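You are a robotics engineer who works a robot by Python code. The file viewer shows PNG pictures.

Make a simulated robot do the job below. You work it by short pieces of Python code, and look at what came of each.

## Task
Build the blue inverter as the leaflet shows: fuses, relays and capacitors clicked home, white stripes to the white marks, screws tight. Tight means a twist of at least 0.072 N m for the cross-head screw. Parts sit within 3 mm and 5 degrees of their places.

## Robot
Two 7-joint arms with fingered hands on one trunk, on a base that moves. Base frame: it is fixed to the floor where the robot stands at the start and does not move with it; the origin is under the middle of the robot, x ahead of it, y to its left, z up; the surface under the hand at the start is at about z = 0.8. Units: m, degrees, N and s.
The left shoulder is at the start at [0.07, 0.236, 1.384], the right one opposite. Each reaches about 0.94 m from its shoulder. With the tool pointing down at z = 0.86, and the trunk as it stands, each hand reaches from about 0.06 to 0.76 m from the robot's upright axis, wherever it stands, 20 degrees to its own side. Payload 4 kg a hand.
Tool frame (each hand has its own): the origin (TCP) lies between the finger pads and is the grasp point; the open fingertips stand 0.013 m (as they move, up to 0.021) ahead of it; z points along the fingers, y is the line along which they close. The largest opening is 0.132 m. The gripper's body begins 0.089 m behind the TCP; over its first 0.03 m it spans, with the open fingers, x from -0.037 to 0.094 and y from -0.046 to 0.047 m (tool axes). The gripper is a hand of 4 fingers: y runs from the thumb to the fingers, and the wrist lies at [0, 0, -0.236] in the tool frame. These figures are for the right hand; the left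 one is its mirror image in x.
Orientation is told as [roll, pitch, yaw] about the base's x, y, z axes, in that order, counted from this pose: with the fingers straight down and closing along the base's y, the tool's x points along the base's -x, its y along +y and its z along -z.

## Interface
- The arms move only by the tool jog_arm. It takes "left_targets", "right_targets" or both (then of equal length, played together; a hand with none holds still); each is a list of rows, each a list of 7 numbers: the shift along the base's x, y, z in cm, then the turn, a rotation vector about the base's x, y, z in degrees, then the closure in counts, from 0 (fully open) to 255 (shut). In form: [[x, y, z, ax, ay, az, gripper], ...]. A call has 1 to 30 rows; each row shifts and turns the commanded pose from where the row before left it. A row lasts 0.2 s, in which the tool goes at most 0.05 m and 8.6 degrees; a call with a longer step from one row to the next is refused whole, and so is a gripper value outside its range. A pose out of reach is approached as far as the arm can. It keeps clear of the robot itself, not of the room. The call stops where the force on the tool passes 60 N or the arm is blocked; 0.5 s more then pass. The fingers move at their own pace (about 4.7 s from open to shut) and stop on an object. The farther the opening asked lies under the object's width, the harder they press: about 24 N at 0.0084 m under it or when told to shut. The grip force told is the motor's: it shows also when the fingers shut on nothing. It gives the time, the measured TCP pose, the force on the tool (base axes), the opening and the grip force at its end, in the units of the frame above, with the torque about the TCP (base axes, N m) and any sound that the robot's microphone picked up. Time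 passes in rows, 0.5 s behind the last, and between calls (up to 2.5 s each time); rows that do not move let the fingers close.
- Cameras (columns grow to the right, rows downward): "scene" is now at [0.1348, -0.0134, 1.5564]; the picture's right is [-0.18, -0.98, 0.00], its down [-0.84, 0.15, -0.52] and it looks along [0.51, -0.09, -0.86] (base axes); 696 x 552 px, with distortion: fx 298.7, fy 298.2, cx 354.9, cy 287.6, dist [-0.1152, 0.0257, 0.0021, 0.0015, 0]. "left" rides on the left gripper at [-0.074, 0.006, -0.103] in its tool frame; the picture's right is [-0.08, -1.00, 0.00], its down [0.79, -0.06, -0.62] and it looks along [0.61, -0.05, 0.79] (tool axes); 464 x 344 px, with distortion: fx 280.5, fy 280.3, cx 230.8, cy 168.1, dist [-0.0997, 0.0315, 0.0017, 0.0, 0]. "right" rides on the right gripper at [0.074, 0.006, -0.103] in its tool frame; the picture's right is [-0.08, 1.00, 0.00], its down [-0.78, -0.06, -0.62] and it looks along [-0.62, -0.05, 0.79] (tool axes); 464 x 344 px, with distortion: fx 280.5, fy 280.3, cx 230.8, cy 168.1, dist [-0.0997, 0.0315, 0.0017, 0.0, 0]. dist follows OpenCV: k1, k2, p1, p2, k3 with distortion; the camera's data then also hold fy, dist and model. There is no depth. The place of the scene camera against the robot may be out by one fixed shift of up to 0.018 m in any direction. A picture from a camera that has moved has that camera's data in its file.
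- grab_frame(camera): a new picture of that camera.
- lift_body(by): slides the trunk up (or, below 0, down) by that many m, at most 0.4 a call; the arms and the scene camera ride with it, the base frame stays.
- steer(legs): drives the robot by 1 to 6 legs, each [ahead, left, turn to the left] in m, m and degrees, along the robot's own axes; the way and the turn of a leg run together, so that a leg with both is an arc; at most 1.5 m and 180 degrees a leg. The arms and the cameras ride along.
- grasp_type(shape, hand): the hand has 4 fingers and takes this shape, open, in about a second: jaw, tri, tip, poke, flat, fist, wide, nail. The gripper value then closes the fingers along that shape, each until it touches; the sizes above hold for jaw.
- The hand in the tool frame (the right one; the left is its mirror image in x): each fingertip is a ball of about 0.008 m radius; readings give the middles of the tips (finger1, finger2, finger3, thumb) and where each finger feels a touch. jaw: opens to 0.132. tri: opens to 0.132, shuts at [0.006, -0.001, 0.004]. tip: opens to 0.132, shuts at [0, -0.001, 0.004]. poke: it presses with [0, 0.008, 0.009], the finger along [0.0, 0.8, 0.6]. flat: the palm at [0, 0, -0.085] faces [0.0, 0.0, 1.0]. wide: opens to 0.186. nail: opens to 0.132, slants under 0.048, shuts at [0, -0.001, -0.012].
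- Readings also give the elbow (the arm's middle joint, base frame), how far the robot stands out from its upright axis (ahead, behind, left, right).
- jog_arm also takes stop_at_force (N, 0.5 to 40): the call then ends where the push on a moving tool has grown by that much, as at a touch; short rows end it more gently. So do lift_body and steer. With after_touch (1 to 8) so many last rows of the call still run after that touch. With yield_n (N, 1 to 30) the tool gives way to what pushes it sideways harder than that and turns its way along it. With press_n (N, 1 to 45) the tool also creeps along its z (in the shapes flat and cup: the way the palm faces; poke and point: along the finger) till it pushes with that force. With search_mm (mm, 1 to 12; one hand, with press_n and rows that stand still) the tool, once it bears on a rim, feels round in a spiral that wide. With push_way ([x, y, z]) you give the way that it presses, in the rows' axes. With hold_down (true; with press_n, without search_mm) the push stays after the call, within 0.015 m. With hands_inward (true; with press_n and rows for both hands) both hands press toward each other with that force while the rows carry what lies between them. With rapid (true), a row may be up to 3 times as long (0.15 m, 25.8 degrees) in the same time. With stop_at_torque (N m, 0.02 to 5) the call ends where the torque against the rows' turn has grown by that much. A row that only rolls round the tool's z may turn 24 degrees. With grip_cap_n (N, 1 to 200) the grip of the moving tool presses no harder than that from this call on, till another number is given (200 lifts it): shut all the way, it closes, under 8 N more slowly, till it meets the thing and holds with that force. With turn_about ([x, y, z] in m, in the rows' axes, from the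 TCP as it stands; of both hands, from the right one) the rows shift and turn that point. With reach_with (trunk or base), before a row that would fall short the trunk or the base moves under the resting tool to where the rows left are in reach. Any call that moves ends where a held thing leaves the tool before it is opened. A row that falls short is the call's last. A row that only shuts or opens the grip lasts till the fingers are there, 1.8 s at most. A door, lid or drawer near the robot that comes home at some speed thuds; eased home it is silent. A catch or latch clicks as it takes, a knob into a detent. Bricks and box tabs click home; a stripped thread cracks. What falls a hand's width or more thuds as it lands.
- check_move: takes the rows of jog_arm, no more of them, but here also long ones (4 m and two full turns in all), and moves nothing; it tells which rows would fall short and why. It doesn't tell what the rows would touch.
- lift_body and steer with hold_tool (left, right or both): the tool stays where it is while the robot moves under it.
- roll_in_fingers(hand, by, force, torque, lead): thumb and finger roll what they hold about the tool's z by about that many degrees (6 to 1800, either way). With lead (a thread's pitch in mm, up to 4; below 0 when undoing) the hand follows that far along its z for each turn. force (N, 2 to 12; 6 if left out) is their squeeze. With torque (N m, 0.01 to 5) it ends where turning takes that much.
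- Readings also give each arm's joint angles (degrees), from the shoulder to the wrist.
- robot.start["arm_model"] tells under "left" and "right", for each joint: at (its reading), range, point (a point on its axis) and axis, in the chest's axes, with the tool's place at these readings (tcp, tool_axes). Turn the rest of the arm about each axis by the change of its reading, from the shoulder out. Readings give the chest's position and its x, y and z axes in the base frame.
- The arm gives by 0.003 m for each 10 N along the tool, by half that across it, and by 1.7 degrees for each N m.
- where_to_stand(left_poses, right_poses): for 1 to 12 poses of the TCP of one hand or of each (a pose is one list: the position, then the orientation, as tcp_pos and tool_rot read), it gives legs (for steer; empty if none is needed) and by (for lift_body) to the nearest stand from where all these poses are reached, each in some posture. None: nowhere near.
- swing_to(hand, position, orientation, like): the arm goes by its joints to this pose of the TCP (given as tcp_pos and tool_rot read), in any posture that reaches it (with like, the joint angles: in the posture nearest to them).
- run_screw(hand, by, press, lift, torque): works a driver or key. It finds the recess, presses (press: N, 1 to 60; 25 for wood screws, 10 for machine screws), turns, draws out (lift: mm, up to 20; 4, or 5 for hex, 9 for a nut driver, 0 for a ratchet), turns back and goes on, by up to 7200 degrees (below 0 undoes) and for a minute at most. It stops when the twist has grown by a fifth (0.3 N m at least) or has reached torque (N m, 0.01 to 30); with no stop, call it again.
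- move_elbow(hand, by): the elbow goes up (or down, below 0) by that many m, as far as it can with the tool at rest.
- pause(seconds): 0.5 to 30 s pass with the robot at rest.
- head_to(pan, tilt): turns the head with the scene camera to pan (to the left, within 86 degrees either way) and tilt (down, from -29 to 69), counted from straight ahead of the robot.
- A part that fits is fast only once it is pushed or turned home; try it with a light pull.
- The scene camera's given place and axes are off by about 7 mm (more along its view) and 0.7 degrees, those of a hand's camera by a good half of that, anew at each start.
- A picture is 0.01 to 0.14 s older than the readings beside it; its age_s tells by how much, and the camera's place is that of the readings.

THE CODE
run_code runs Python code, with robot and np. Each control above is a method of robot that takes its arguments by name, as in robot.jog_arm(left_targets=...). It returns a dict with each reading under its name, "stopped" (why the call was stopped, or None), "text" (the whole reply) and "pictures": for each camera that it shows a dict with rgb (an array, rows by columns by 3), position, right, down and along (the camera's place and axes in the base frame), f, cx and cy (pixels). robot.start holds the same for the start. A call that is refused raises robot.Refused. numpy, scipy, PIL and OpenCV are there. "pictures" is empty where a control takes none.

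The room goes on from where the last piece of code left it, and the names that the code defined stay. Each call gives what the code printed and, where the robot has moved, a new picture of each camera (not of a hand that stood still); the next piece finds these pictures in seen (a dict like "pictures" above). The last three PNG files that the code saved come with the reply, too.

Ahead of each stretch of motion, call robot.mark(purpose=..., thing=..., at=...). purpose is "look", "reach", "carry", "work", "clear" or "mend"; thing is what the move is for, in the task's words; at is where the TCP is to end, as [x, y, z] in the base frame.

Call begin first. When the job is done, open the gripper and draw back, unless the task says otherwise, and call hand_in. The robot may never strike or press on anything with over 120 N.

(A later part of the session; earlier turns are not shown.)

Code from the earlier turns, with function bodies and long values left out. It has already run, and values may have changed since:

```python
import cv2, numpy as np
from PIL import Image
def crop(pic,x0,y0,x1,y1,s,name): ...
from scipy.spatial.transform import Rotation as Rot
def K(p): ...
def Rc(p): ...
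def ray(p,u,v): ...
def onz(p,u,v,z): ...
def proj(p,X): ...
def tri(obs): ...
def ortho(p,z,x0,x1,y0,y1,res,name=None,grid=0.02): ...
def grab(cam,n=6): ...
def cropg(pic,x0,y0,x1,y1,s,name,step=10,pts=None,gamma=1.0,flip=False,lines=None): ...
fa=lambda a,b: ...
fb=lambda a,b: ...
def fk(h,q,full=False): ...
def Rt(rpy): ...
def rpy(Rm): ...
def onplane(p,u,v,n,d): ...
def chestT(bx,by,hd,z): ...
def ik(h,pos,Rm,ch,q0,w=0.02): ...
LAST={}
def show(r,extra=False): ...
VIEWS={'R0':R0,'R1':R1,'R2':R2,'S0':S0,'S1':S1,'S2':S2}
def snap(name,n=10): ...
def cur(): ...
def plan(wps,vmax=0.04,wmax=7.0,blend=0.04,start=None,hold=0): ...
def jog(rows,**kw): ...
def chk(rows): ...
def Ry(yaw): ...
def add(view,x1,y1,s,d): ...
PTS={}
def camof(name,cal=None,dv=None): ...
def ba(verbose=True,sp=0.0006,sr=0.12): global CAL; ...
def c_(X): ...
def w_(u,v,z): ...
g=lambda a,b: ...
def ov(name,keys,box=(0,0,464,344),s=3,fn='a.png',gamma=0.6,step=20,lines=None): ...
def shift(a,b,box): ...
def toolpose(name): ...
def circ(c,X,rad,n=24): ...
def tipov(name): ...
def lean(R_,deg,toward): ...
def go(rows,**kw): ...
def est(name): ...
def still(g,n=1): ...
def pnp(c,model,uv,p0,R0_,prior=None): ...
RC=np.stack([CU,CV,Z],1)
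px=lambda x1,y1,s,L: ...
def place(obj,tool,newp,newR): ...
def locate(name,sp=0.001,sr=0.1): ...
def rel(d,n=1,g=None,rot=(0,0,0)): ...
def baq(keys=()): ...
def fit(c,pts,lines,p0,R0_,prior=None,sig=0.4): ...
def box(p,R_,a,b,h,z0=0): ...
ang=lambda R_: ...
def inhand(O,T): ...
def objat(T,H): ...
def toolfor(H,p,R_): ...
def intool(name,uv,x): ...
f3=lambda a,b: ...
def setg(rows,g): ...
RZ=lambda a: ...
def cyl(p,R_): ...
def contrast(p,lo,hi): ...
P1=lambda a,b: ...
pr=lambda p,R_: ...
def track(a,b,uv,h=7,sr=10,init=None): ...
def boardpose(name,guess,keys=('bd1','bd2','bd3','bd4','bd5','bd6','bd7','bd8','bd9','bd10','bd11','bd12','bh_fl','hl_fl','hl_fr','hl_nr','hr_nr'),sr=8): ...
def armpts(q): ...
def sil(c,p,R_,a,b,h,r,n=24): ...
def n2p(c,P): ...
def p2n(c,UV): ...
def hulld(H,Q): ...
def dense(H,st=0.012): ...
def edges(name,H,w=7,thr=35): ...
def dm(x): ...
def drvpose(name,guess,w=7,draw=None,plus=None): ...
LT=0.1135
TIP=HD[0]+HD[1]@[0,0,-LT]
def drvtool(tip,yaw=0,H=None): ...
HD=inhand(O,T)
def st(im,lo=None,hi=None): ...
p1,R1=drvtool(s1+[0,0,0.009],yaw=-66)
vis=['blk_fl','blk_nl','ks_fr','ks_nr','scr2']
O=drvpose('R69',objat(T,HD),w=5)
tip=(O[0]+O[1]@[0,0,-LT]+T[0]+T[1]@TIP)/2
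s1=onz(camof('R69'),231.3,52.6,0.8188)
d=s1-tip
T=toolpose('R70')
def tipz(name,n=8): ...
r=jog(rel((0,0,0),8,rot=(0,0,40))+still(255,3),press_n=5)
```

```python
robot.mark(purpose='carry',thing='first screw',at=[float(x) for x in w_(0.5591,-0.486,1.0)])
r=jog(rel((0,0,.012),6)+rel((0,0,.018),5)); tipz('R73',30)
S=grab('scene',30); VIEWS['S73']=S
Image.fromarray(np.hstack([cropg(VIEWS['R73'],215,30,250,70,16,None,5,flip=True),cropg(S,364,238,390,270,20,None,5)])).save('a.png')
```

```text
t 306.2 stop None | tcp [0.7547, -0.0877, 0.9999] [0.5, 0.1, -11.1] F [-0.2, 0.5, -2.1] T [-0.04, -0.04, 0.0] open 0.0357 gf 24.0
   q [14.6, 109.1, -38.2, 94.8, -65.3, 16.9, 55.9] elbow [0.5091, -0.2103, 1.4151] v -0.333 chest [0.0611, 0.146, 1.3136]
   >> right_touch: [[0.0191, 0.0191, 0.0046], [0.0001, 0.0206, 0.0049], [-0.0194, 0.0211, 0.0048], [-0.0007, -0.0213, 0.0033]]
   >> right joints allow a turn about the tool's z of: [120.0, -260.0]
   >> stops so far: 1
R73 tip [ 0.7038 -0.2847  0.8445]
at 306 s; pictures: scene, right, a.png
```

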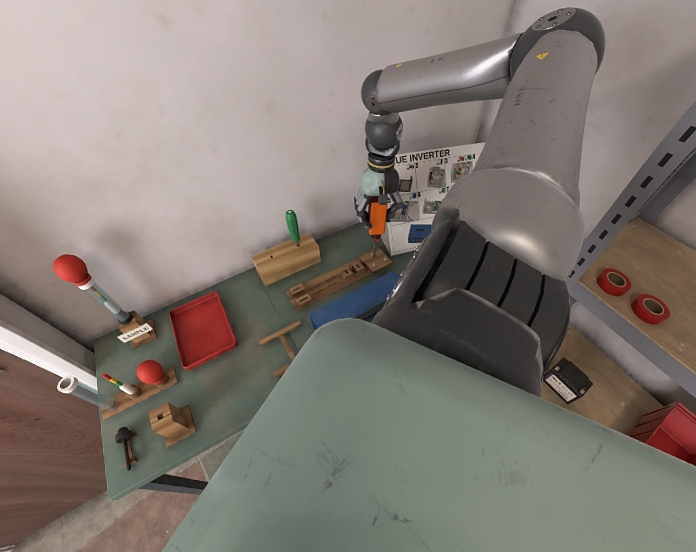

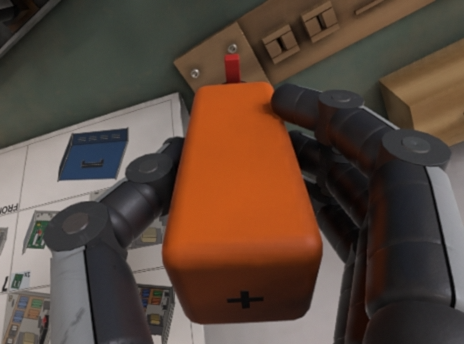

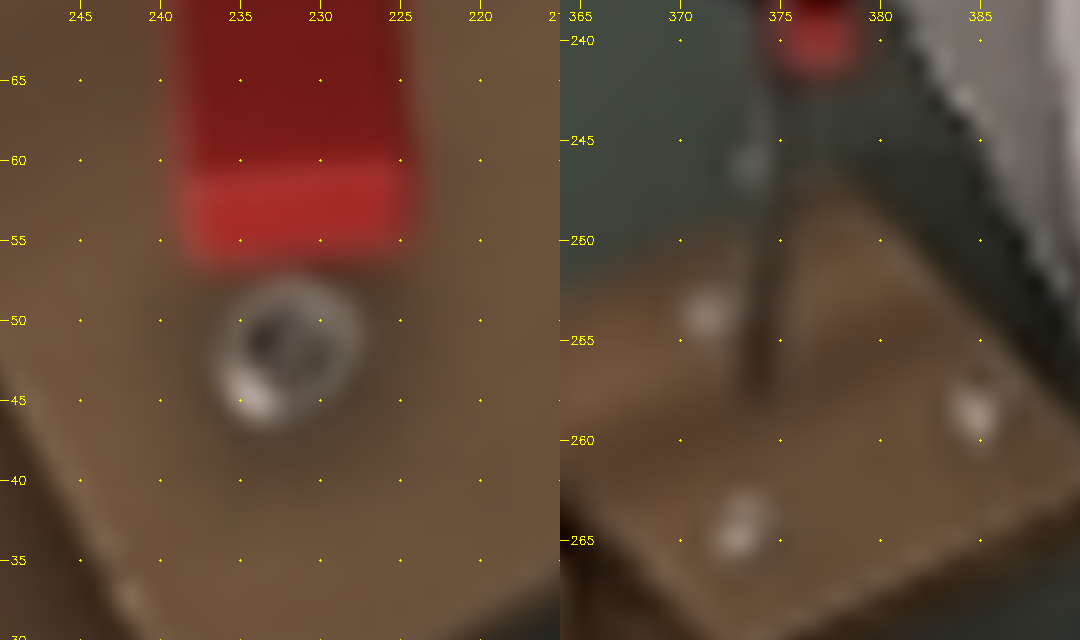

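```python
def fkT():
    q=np.array(LAST['right_joint angles']); t,Rr=fk('right',q); A=np.array(LAST['chest axes']).T; return A@t+np.array(LAST['chest position']),A@Rr
def tipz(name,n=8):
    snap(name,n); T=est(name); t=T[0]+T[1]@TIP; VIEWS[name]['fk']=fkT(); print(name,'tip',c_(t),'z cam %.4f tcp %.4f fk %.4f'%(toolpose(name)[0][2],VIEWS[name]['tcp'][2],VIEWS[name]['fk'][0][2])); return t
T=toolpose('R73'); O=drvpose('R73',objat(T,HD),w=6); HD=inhand(O,T); print('TIP fit',np.round((HD[0]+HD[1]@[0,0,-LT])*1e3,1))
s1=onz(camof('R73'),232.0,48.1,0.8188); print(c_(s1),c_(T[0]+T[1]@TIP))
R1=RZ(30)@T[1] if False else Rot.from_euler('z',30,degrees=True).as_matrix()@T[1]
p1=s1+[0,0,0.004]-R1@np.array([-0.0007,-0.0004,0.1554])
robot.mark(purpose='mend',thing='first screw',at=[float(x) for x in p1-[0,0,0.008]])
r=go(plan([(p1,R1,None)],start=T,vmax=0.012))
tipz('R74',16)
r=jog(rel((0,0,-0.012),8),stop_at_force=2.5); tipz('R75',16)
Image.fromarray(np.hstack([cropg(VIEWS[n],220,34,245,64,14,None,5,flip=True) for n in('R74','R75')])).save('a.png')
```

```text
R73 n 157 med 0.25 bottom [ 0.7035 -0.2852  0.9577] [  0.13  -0.12 -27.18] | in hand [-0.7  0.1 41.7] [ 0.43 -0.22  0.55]
TIP fit [ -1.1  -0.7 155.2]
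[ 0.7026 -0.2844  0.8188] [ 0.703  -0.2845  0.844 ]
t 308.8 stop None | tcp [0.7521, -0.0863, 0.9763] [0.6, -0.1, 18.7] F [0.8, -0.6, -3.2] T [-0.02, 0.02, 0.0] open 0.0357 gf 24.1
   q [9.7, 109.2, -38.2, 95.1, -60.1, 16.8, 27.8] elbow [0.5132, -0.2062, 1.4118] v -0.330 chest [0.0612, 0.1461, 1.3136]
   >> right_touch: [[0.0192, 0.0188, 0.0052], [0.0002, 0.0209, 0.0049], [-0.0191, 0.0209, 0.0048], [0.0006, -0.0204, 0.0021]]
   >> right joints allow a turn about the tool's z of: [150.0, -240.0]
   >> stops so far: 1
R74 tip [ 0.7029 -0.2824  0.8222] z cam 0.9783 tcp 0.9763 fk 0.9774
t 310.5 stop stopped in row 6 (right hand): the force on the tool changed by as much as was asked; the commanded pose now lies on the row's line, as far along as the tool got | tcp [0.7531, -0.087, 0.9716] [0.6, -0.1, 18.7] F [-0.2, -0.3, -2.0] T [0.02, -0.01, 0.03] open 0.0357 gf 23.6
   q [9.4, 108.6, -38.4, 94.8, -59.7, 16.4, 27.7] elbow [0.5181, -0.2024, 1.4119] v -0.327 chest [0.0611, 0.1461, 1.3136]
   >> right_touch: [[0.0188, 0.0186, 0.005], [-0.0006, 0.0209, 0.0051], [-0.0193, 0.0208, 0.0049], [0.0001, -0.0213, 0.0032]]
   >> right joints allow a turn about the tool's z of: [150.0, -240.0]
   >> stops so far: 1
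   >> stopped in row 6 (right hand): the force on the tool changed by as much as was asked; the commanded pose now lies on the row's line, as far along as the tool got
R75 tip [ 0.7034 -0.2829  0.8163] z cam 0.9712 tcp 0.9716 fk 0.9714
at 310 s; pictures: scene, right, a.png
```

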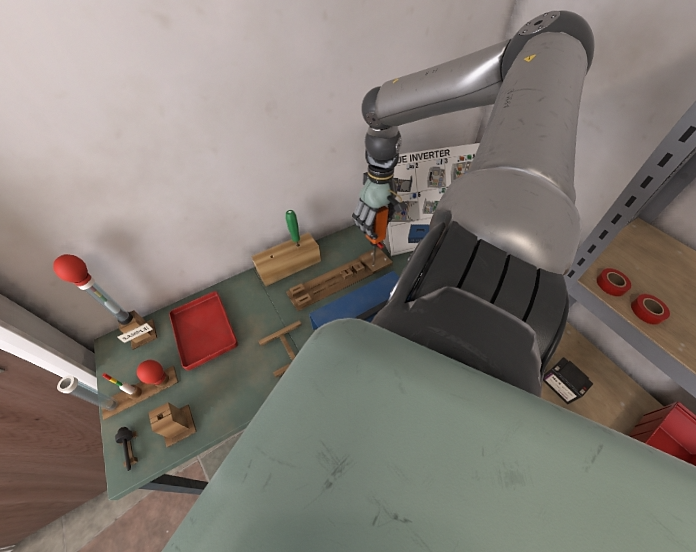

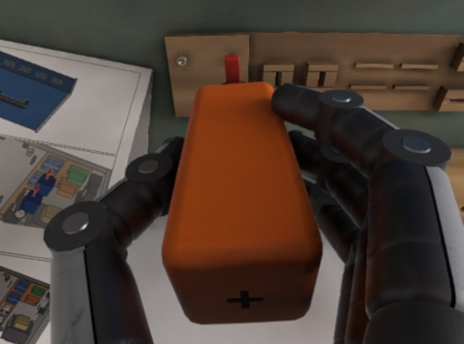

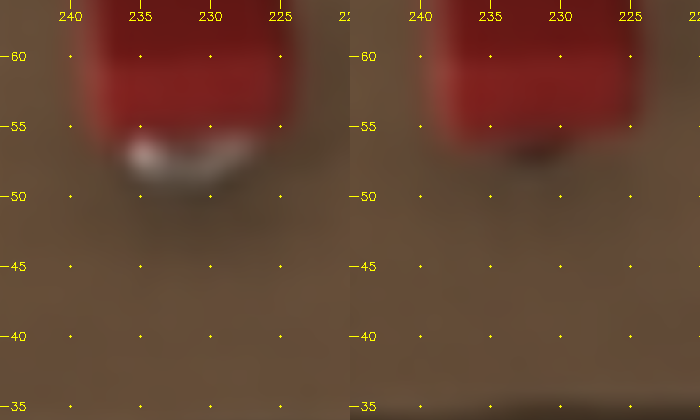

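```python
r=jog(still(255,3)+rel((0,0,0),10,rot=(0,0,30))+still(255,3),press_n=7); tipz('R76',16)
T=toolpose('R76'); O=drvpose('R76',objat(T,HD),w=6)
Image.fromarray(np.hstack([cropg(VIEWS[n],220,34,245,64,14,None,5,flip=True) for n in('R75','R76')])).save('a.png')
```

```text
t 313.8 stop None | tcp [0.7536, -0.0876, 0.9706] [0.7, -0.2, 48.9] F [-0.5, -1.3, 3.1] T [-0.02, -0.06, 0.01] open 0.0357 gf 23.8
   q [3.9, 110.2, -36.2, 94.4, -56.4, 18.5, -1.3] elbow [0.5234, -0.1946, 1.4194] v -0.321 chest [0.0592, 0.1446, 1.3143]
   >> right_mean force: [0.0, 0.03, 4.14]
   >> right_touch: [[0.0187, 0.0195, 0.0051], [-0.0003, 0.0213, 0.005], [-0.0188, 0.0213, 0.0057], [-0.0004, -0.0214, 0.003]]
   >> right joints allow a turn about the tool's z of: [180.0, -210.0]
   >> stops so far: 1
R76 tip [ 0.7041 -0.2834  0.815 ] z cam 0.9696 tcp 0.9706 fk 0.9705
R76 n 147 med 0.28 bottom [ 0.7057 -0.2836  0.9284] [ 0.05 -0.87 33.87] | in hand [-0.9 -0.1 41.2] [ 0.84 -0.61 -0.55]
at 317 s; pictures: scene, right, a.png
```

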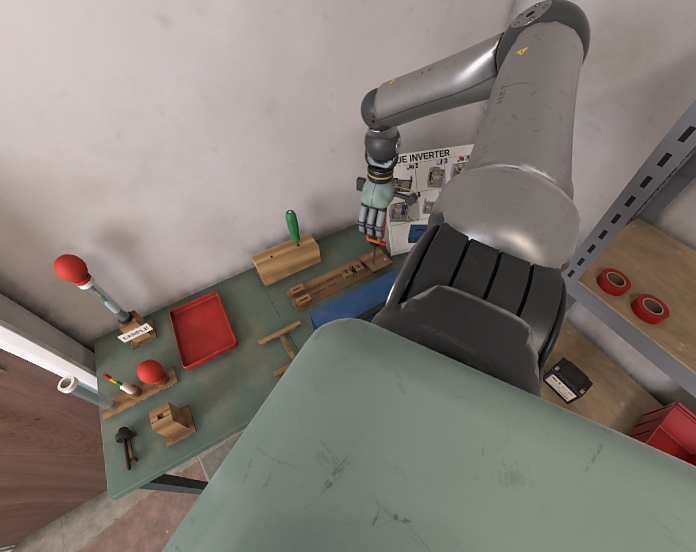

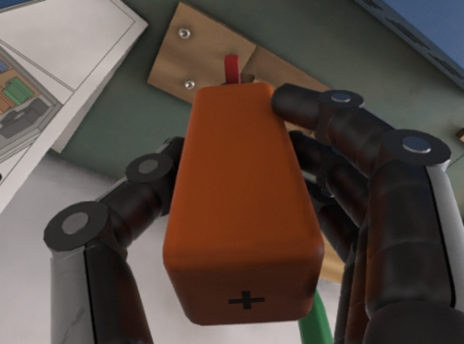

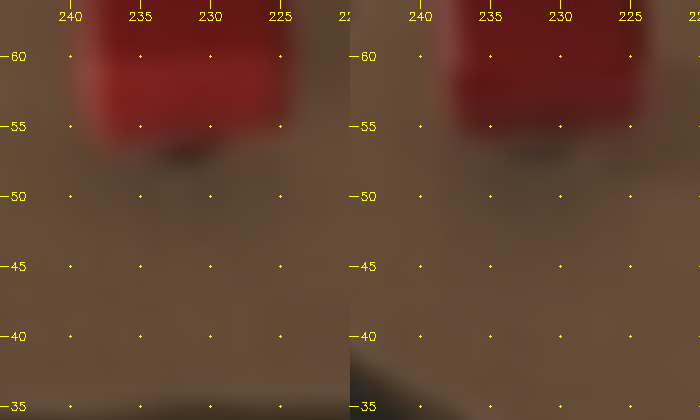

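```python
snap('R76',40)
ks=['scr1','scr2','scr3','blk_fl','blk_fr','blk_nl','blk_nr','ks_fr','ks_nr']
for n,fn in(('R76','a.png'),('R73','b.png'),('R75','c.png')):
    ov(n,ks,box=(140,0,290,115),s=8,fn=fn,step=10); print(n,{k:np.round((np.array([290,115])-proj(camof(n),PTS[k])[0])*8).tolist() for k in ks})
```

```text
R76 {'scr1': [466.0, 459.0], 'scr2': [805.0, 252.0], 'scr3': [845.0, 666.0], 'blk_fl': [594.0, 10.0], 'blk_fr': [1149.0, 271.0], 'blk_nl': [261.0, 567.0], 'blk_nr': [883.0, 929.0], 'ks_fr': [400.0, 108.0], 'ks_nr': [281.0, 304.0]}
R73 {'scr1': [446.0, 516.0], 'scr2': [444.0, 164.0], 'scr3': [756.0, 328.0], 'blk_fl': [132.0, 202.0], 'blk_fr': [595.0, -50.0], 'blk_nl': [424.0, 742.0], 'blk_nr': [932.0, 419.0], 'ks_fr': [117.0, 403.0], 'ks_nr': [222.0, 599.0]}
R75 {'scr1': [470.0, 445.0], 'scr2': [654.0, 112.0], 'scr3': [879.0, 435.0], 'blk_fl': [350.0, 2.0], 'blk_fr': [925.0, -14.0], 'blk_nl': [336.0, 646.0], 'blk_nr': [1020.0, 630.0], 'ks_fr': [231.0, 174.0], 'ks_nr': [224.0, 404.0]}
at 327 s; pictures: a.png, b.png, c.png
```

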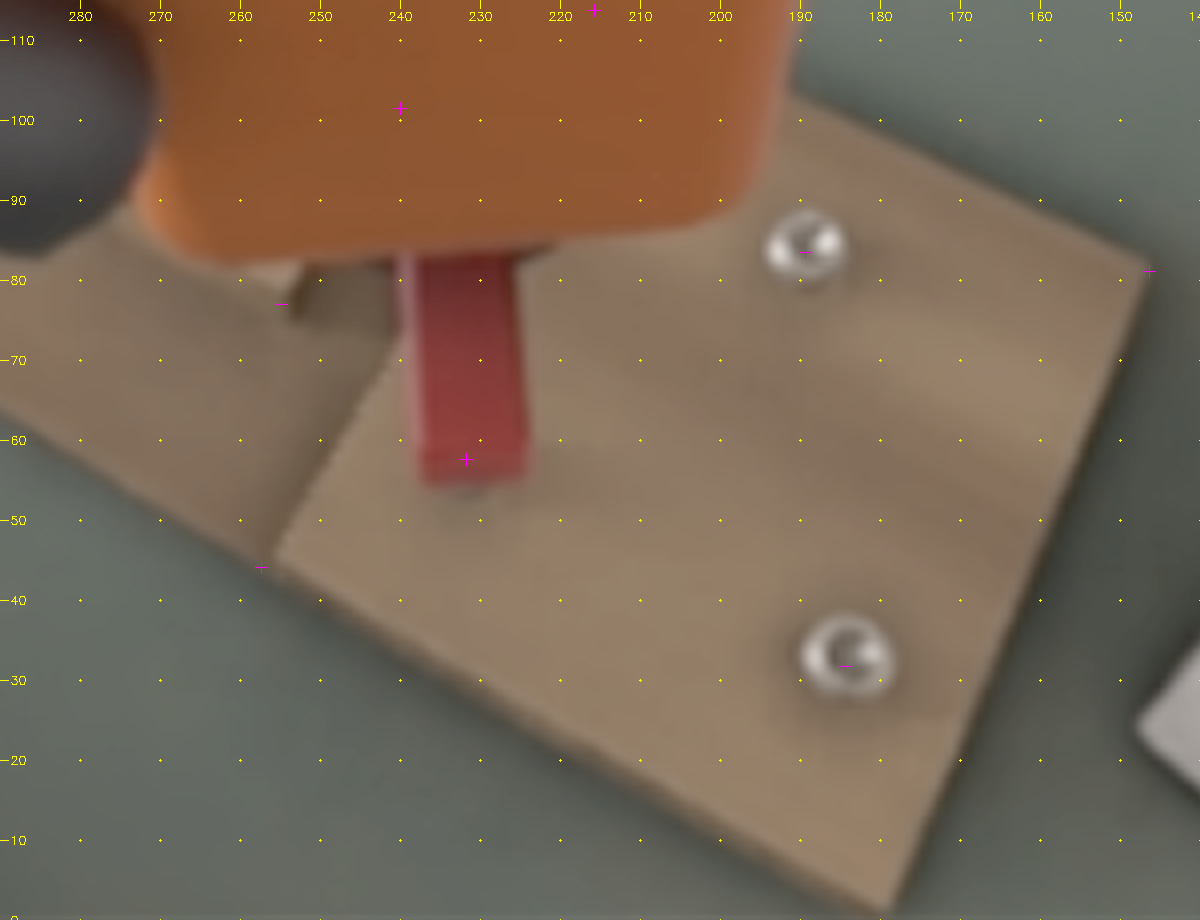

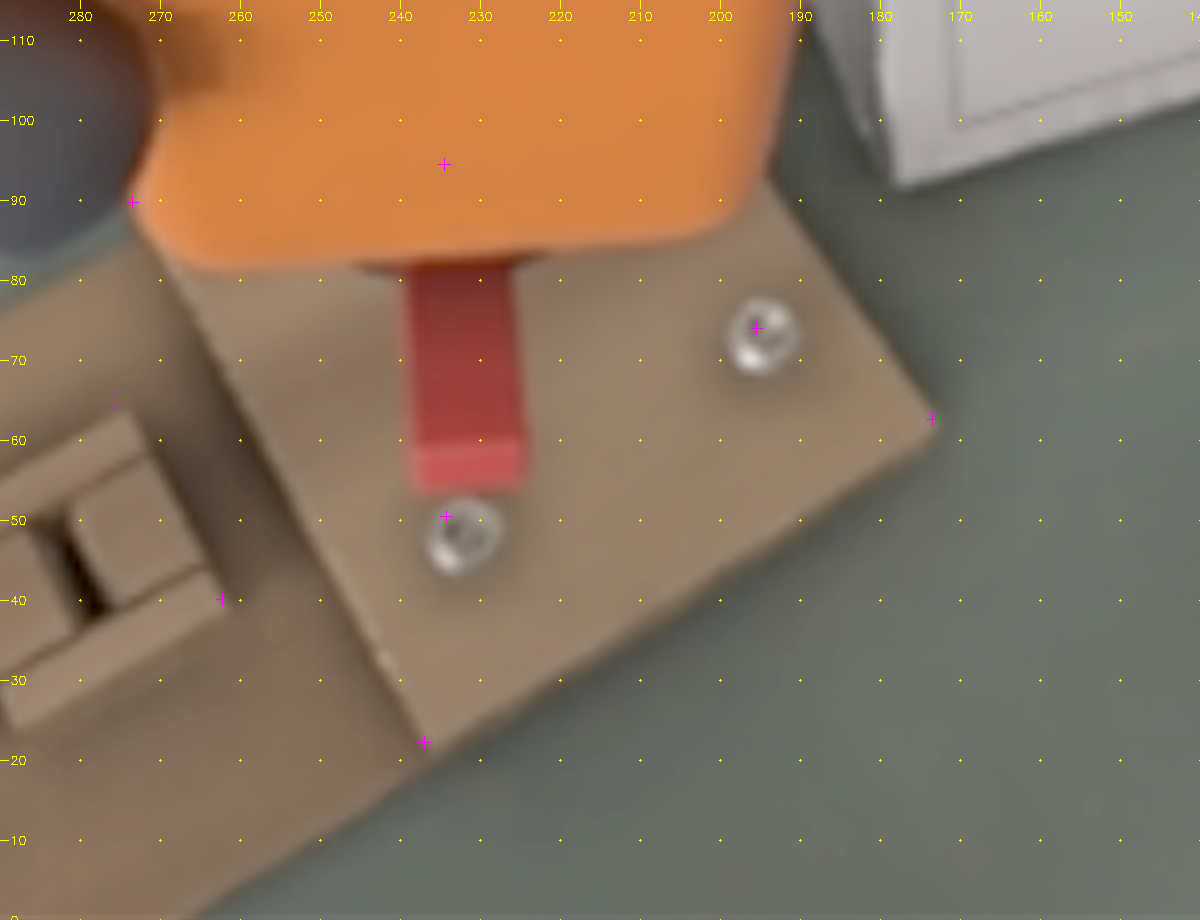

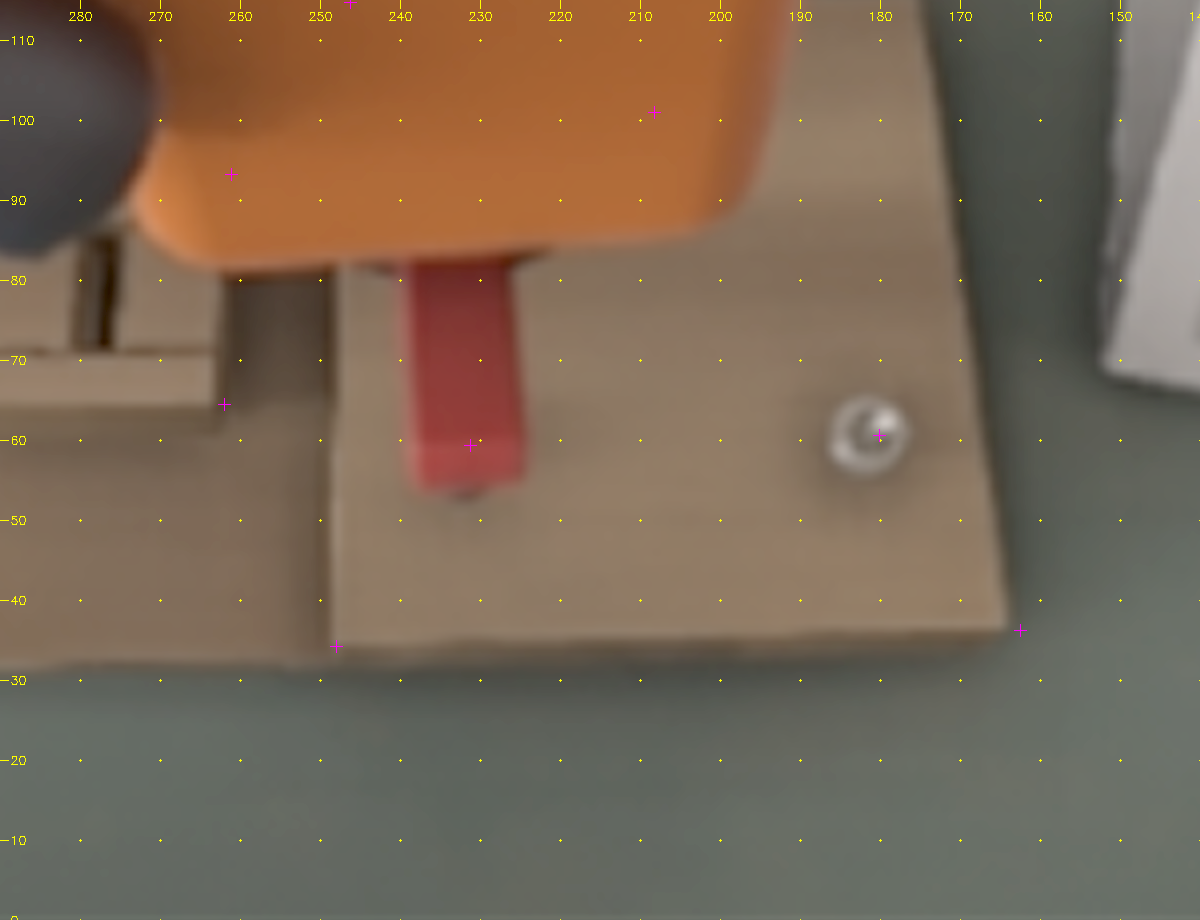

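```python
r=jog(rel((0,0,.006),6)+rel((0,0,.006),3)); tipz('R77',24)
ov('R77',ks,box=(140,0,290,115),s=8,fn='a.png',step=10)
```

```text
t 331.4 stop None | tcp [0.7535, -0.0883, 0.9795] [0.8, -0.1, 48.6] F [0.4, 0.3, -2.5] T [0.02, -0.02, 0.03] open 0.0357 gf 24.2
   q [4.9, 111.6, -36.6, 95.1, -56.9, 19.5, -1.0] elbow [0.5178, -0.1956, 1.4263] v -0.321 chest [0.0599, 0.1444, 1.3145]
   >> right_touch: [[0.0189, 0.0193, 0.0055], [-0.0005, 0.0208, 0.005], [-0.0193, 0.0217, 0.0054], [0.0, -0.0214, 0.003]]
   >> right joints allow a turn about the tool's z of: [180.0, -210.0]
   >> stops so far: 1
R77 tip [ 0.702  -0.2842  0.8248] z cam 0.9803 tcp 0.9795 fk 0.9817
at 331 s; pictures: scene, right, a.png
```

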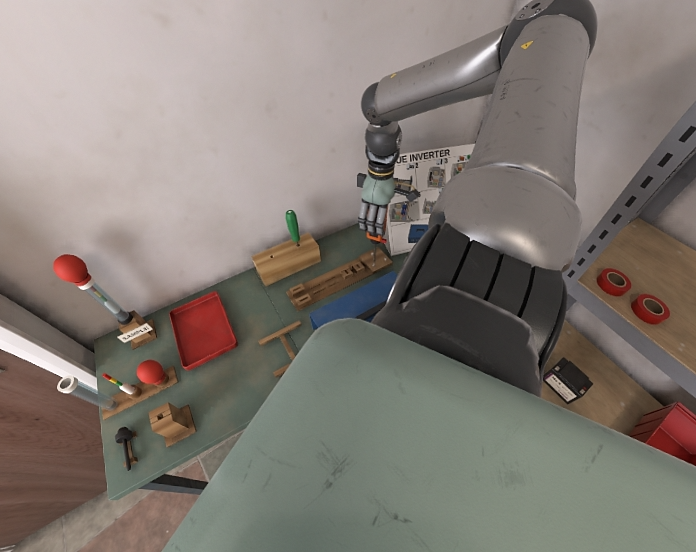

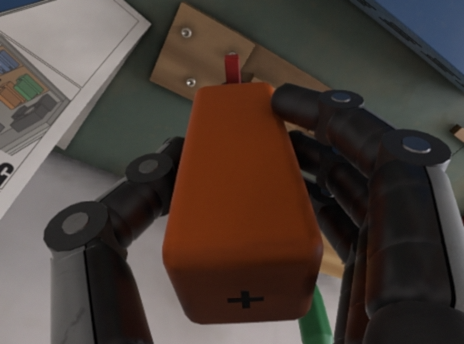

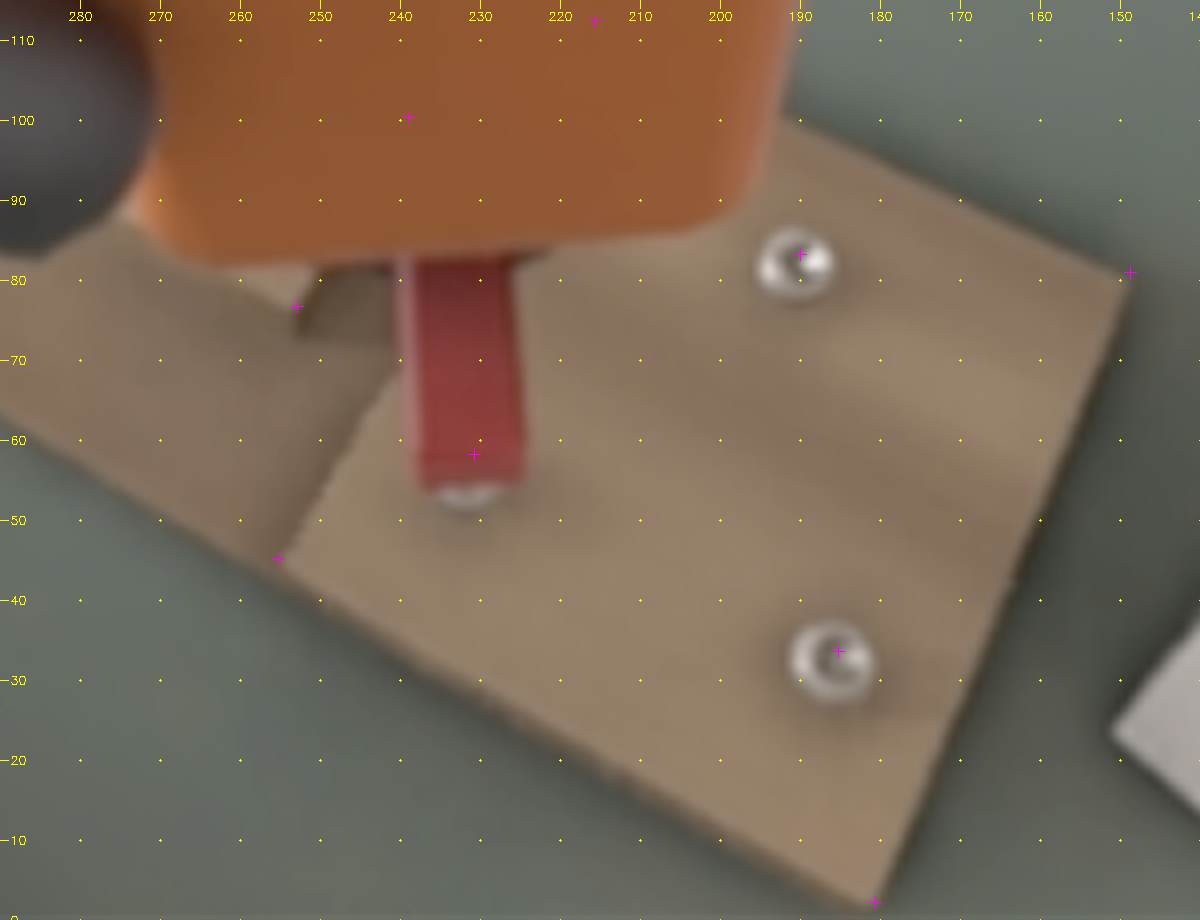

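```python
S=grab('scene',50); VIEWS['S77']=S
t2=[cropg(VIEWS[n],364,245,390,272,18,None,5) for n in('S68','S73','S77')]
Image.fromarray(np.vstack([np.hstack(t2),np.hstack([st(t) for t in t2])])).save('a.png')
tiles=[]
for n,k in(('R7','scr1'),('R7','scr3'),('R8','scr2'),('R9','scr2'),('R11','scr2'),('R10','scr1'),('R33','scr1'),('R48','scr1')):
    c=camof(n); g=np.linspace(-.008,.008,330); X=PTS[k]+(-g[:,None,None])*RC[:,0]+(-g[None,:,None])*RC[:,1]; uv=proj(c,X.reshape(-1,3)).reshape(330,330,2).astype(np.float32)
    im=cv2.remap(VIEWS[n]['rgb'],uv[...,0],uv[...,1],cv2.INTER_LANCZOS4); im=np.clip(im*1.6,0,255).astype(np.uint8); cv2.putText(im,n+k,(2,14),0,.5,(255,255,0)); tiles.append(im)
Image.fromarray(np.vstack([np.hstack(tiles[:4]),np.hstack(tiles[4:])])).save('b.png')
print(robot.run_screw.__doc__)
```

```text
None
at 331 s; pictures: a.png, b.png
```

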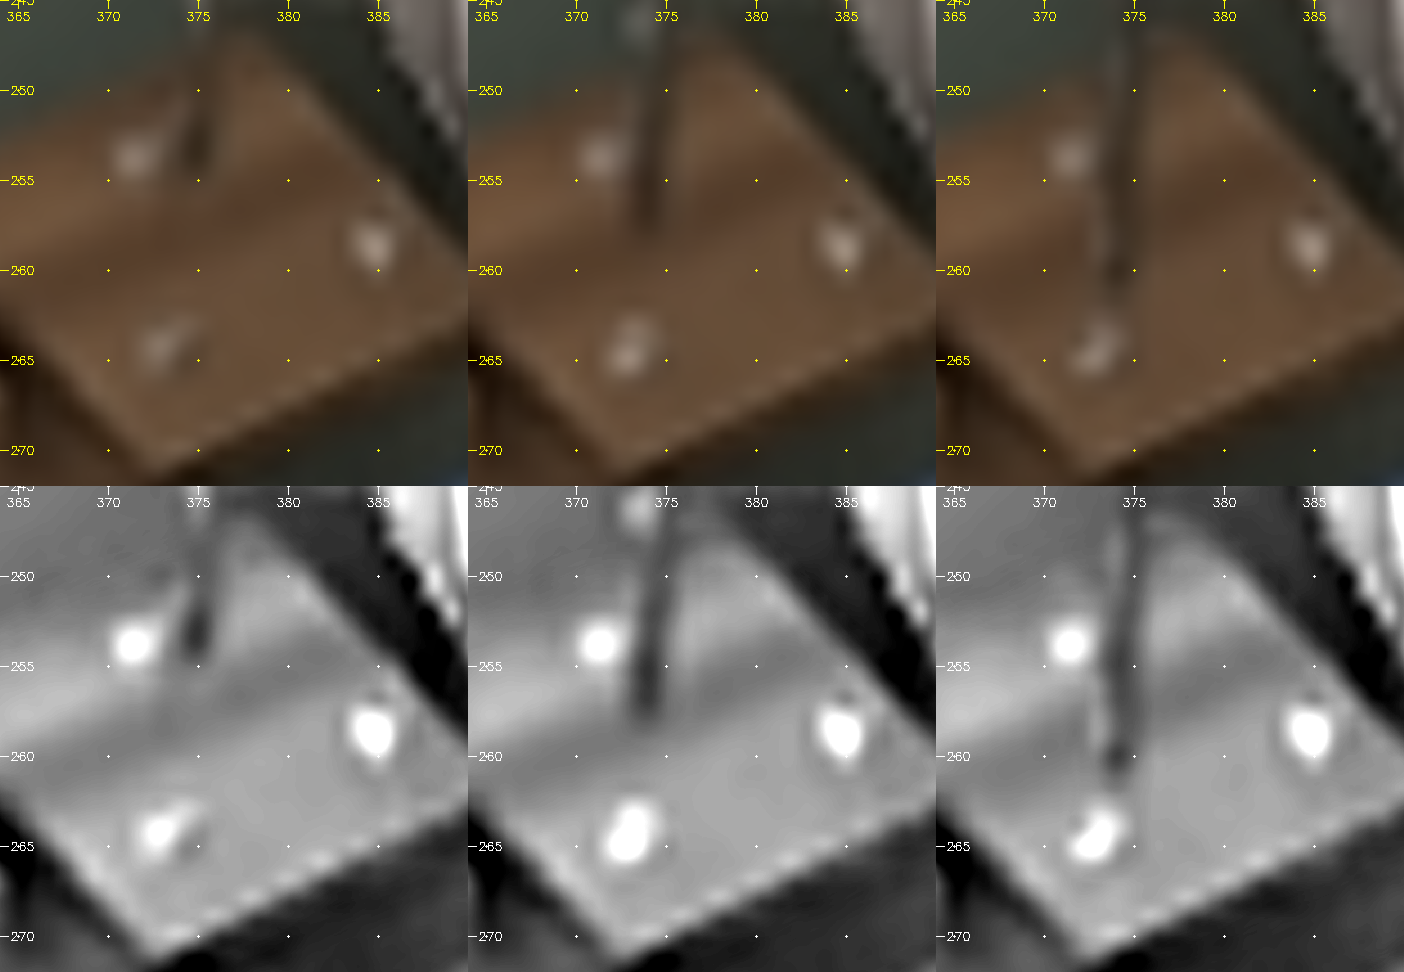

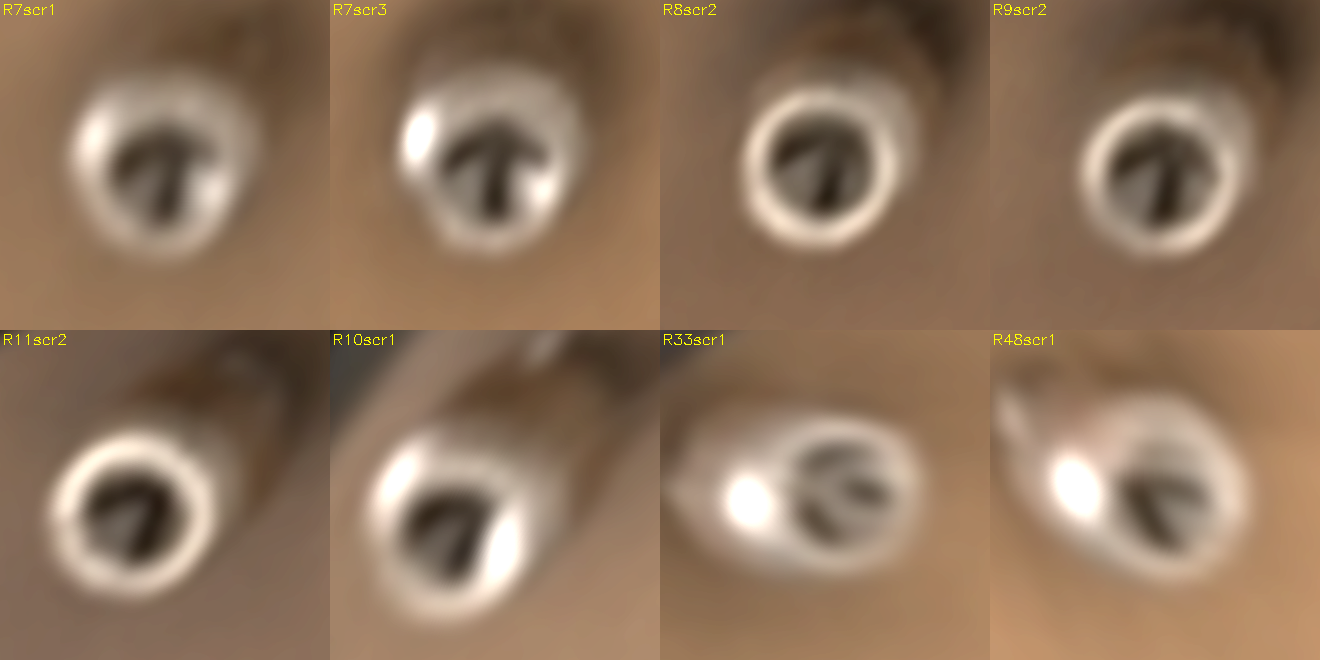

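```python
add('R77',290,115,8,{'scr2':(795,263),'scr3':(833,661),'blk_fr':(1131,282),'blk_nl':(281,564),'blk_nr':(876,908)})
T=locate('R77'); O=drvpose('R77',objat(T,HD),w=6); HD=inhand(O,T); print('TIP fit',np.round((HD[0]+HD[1]@[0,0,-LT])*1e3,1))
p1,R1=drvtool(PTS['scr3']+[0,0,0.016],yaw=0.3)
robot.mark(purpose='reach',thing='screw',at=[float(x) for x in p1-[0,0,0.019]])
r=go(plan([(T[0]+w_(0,-0.006,0.012),None,None),(p1,R1,None)],start=T,vmax=0.015))
tipz('R78',24); ov('R78',ks,box=(180,0,330,115),s=8,fn='a.png',step=10); print({k:np.round((np.array([330,115])-proj(camof('R78'),PTS[k])[0])*8).tolist() for k in ks})
```

```text
R77 located [0.4 0.3 0.9] [ 0.02 -0.03  0.02] rms 0.31 vs tcp reading [-0.2  0.7  1.8]
R77 n 148 med 0.32 bottom [ 0.7029 -0.2847  0.9397] [ 0.39 -0.54 33.74] | in hand [-0.8  0.  41.6] [ 0.64 -0.49 -0.55]
TIP fit [ -1.8  -1.2 155.1]
t 333.3 stop None | tcp [0.7673, -0.1296, 0.9894] [0.4, 0.7, 15.5] F [0.0, 0.1, -2.7] T [0.04, 0.04, -0.01] open 0.0357 gf 24.2
   q [10.3, 109.8, -40.5, 87.9, -61.6, 21.1, 23.7] elbow [0.5146, -0.2039, 1.4169] v -0.328 chest [0.0602, 0.1444, 1.3145]
   >> right_touch: [[0.0193, 0.0188, 0.0047], [0.0006, 0.021, 0.0056], [-0.0193, 0.0211, 0.0048], [-0.0006, -0.0212, 0.0031]]
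   >> right joints allow a turn about the tool's z of: [150.0, -250.0]
   >> stops so far: 1
R78 tip [ 0.7037 -0.3291  0.8344] z cam 0.9896 tcp 0.9894 fk 0.9893
{'scr1': [396.0, 520.0], 'scr2': [584.0, 190.0], 'scr3': [783.0, 495.0], 'blk_fl': [307.0, 90.0], 'blk_fr': [857.0, 53.0], 'blk_nl': [272.0, 716.0], 'blk_nr': [917.0, 675.0], 'ks_fr': [184.0, 266.0], 'ks_nr': [169.0, 489.0]}
at 333 s; pictures: scene, right, a.png
```

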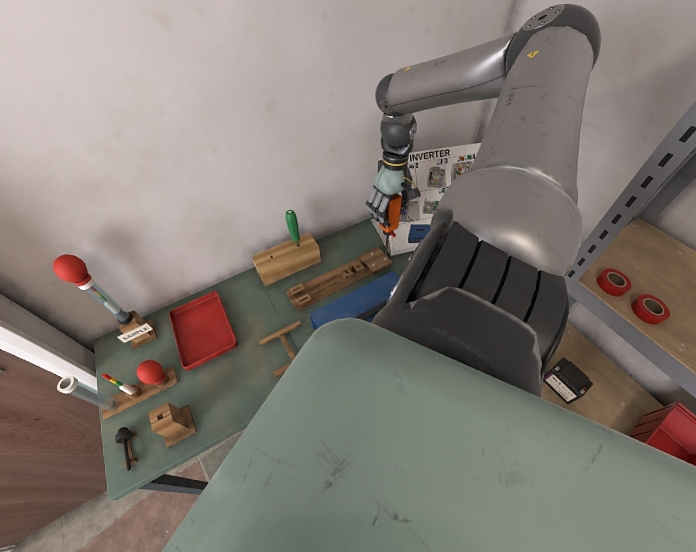

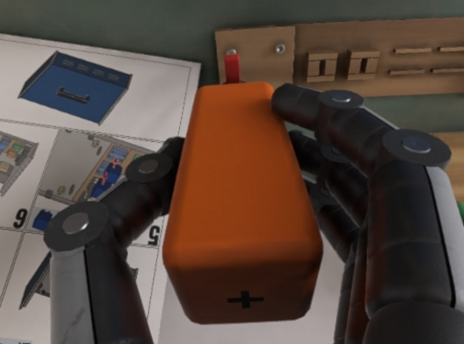

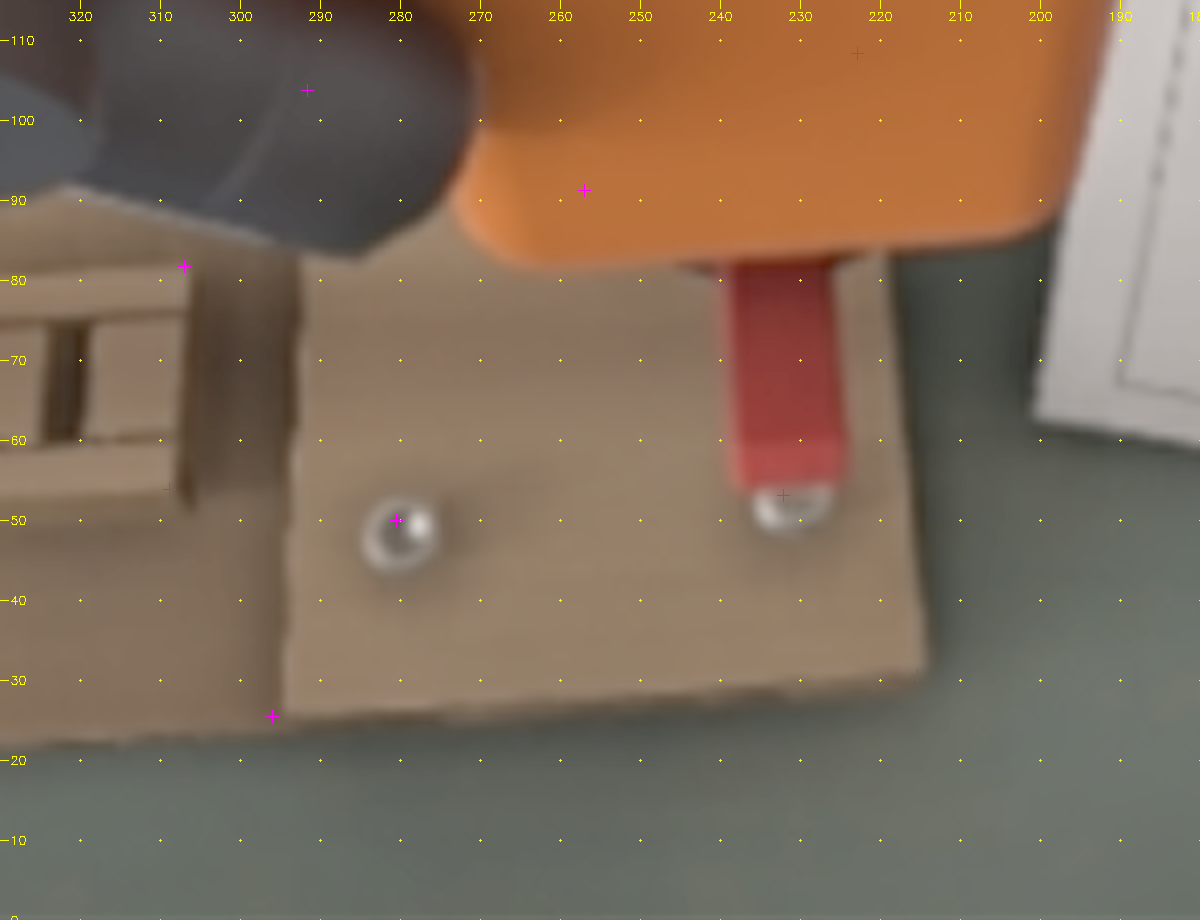

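```python
add('R78',330,115,8,{'scr3':(792,495),'blk_nl':(283,714),'blk_nr':(926,671),'ks_fr':(191,263),'ks_nr':(176,487)})
T=locate('R78'); O=drvpose('R78',objat(T,HD),w=6); HD=inhand(O,T); print('TIP fit',np.round((HD[0]+HD[1]@[0,0,-0.111])*1e3,1))
def intool(name,uv,z):
    T=toolpose(name); X=onplane(camof(name),*uv,T[1][:,2],T[1][:,2]@T[0]+z); return T[1].T@(X-T[0])
HEAD=intool('R78',(231.9,57.2),0.1526); print(HEAD*1e3)
HEAD=(HEAD+HD[0]+HD[1]@[0,0,-0.111])/2
d=PTS['scr3']-(T[0]+T[1]@HEAD); print(d*1e3)
r=jog(rel((d[0],d[1],-0.008),2)+rel((0,0,-0.018),12),stop_at_force=3); tipz('R79',16)
ov('R79',ks,box=(180,0,330,115),s=8,fn='a.png',step=10)
```

```text
R78 located [-0.3  0.8 -0.1] [0.03 0.02 0.01] rms 0.16 vs tcp reading [0.6 1.1 0.1]
R78 n 149 med 0.33 bottom [ 0.7058 -0.3285  0.9479] [-0.03  0.56  0.21] | in hand [-0.7  0.2 41.6] [ 0.48 -0.22 -0.11]
TIP fit [ -1.2  -0.7 152.6]
[ -0.471   -1.2751 152.6   ]
[  1.3024  -0.6241 -18.0788]
t 335.8 stop stopped in row 10 (right hand): the force on the tool changed by as much as was asked; the commanded pose now lies on the row's line, as far along as the tool got | tcp [0.7695, -0.1294, 0.9709] [0.4, 0.8, 15.7] F [0.8, 0.7, -2.0] T [0.01, 0.0, -0.02] open 0.0357 gf 24.5
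   q [9.3, 107.9, -40.6, 86.7, -60.6, 19.9, 23.2] elbow [0.5155, -0.2037, 1.4054] v -0.328 chest [0.0599, 0.1443, 1.3145]
   >> right_touch: [[0.0187, 0.0187, 0.0048], [0.0006, 0.021, 0.0045], [-0.019, 0.0207, 0.004], [0.0, -0.0207, 0.0027]]
   >> right joints allow a turn about the tool's z of: [150.0, -250.0]
   >> stops so far: 1
   >> stopped in row 10 (right hand): the force on the tool changed by as much as was asked; the commanded pose now lies on the row's line, as far along as the tool got
R79 tip [ 0.7054 -0.3288  0.816 ] z cam 0.9712 tcp 0.9709 fk 0.9723
at 336 s; pictures: scene, right, a.png
```

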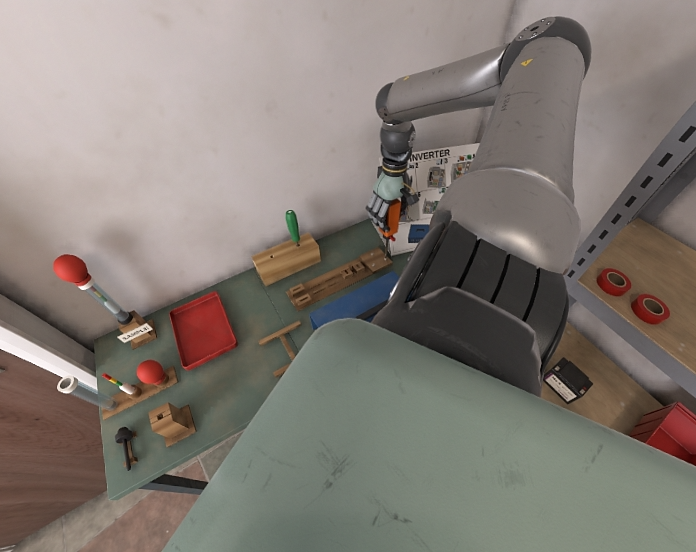

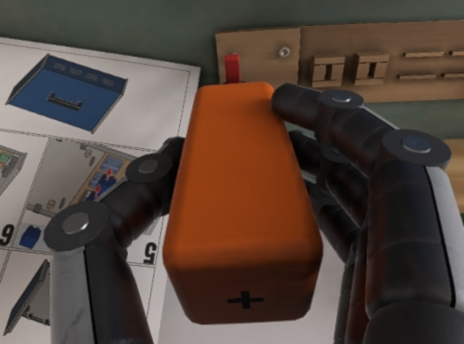

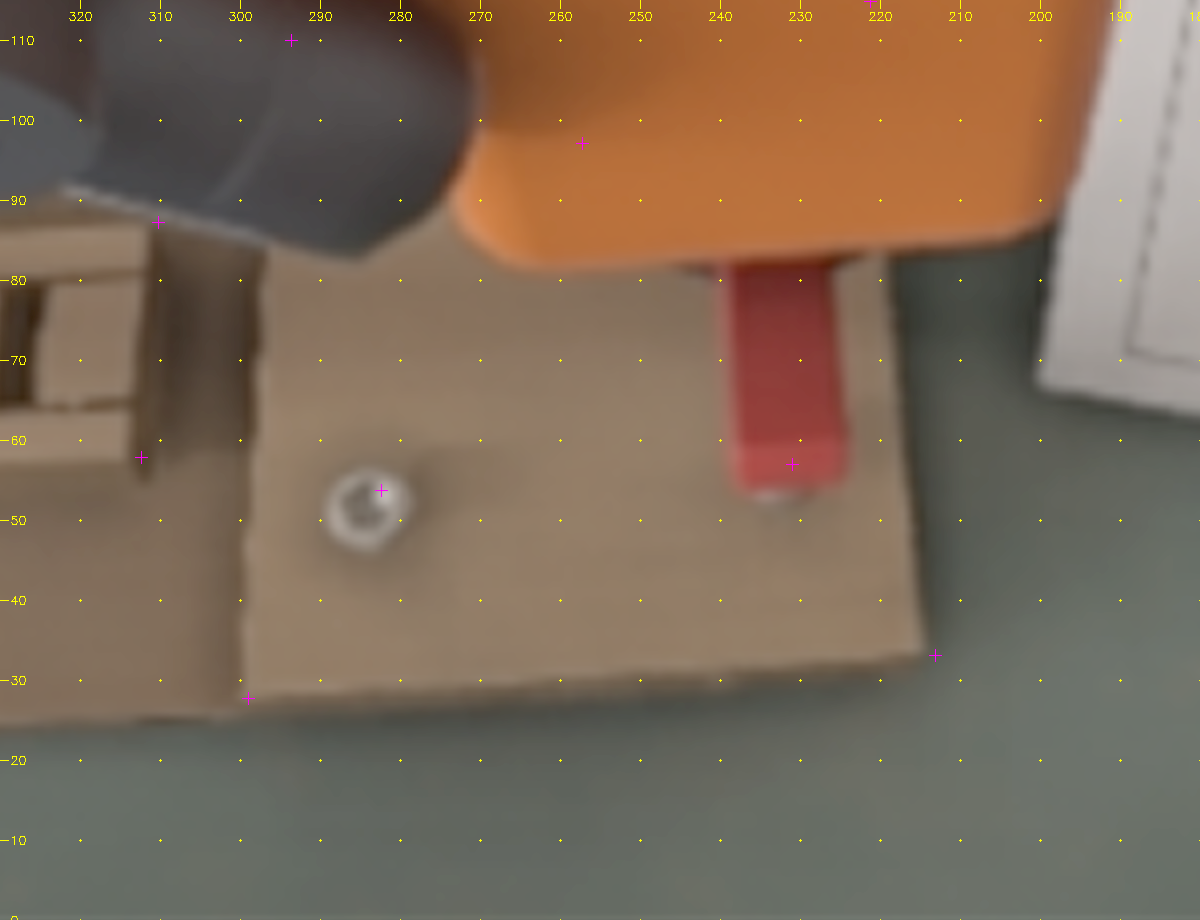

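```python
robot.mark(purpose='work',thing='screw',at=[float(x) for x in np.array(LAST['right_tcp_pos'])-[0,0,0.002]])
r=jog(still(255,9),press_n=11.5); tipz('R80',3)
T=toolpose('R80'); O=drvpose('R80',objat(T,HD),w=6)
ov('R80',ks,box=(180,0,330,115),s=8,fn='a.png',step=10)
```

```text
t 338.2 stop None | tcp [0.7683, -0.1291, 0.9708] [0.2, 0.6, 15.3] F [0.3, 0.6, 10.5] T [0.03, 0.04, 0.08] open 0.0361 gf 24.3
   q [9.4, 107.6, -40.8, 86.7, -60.2, 19.5, 23.7] elbow [0.5166, -0.2065, 1.4032] v -0.331 chest [0.0592, 0.1451, 1.314]
   >> right_mean force: [-0.32, 0.22, 6.89]
   >> right_touch: [[0.0192, 0.0189, 0.0051], [-0.0007, 0.0211, 0.0059], [-0.0192, 0.0209, 0.0055], [0.0003, -0.021, 0.002]]
   >> right joints allow a turn about the tool's z of: [150.0, -250.0]
   >> stops so far: 1
R80 tip [ 0.705  -0.3291  0.815 ] z cam 0.9695 tcp 0.9708 fk 0.9702
R80 n 137 med 0.38 bottom [ 0.7062 -0.3287  0.9284] [-0.27  0.8   0.11] | in hand [-0.4  0.3 41. ] [ 0.56  0.33 -0.31]
at 339 s; pictures: scene, a.png
```

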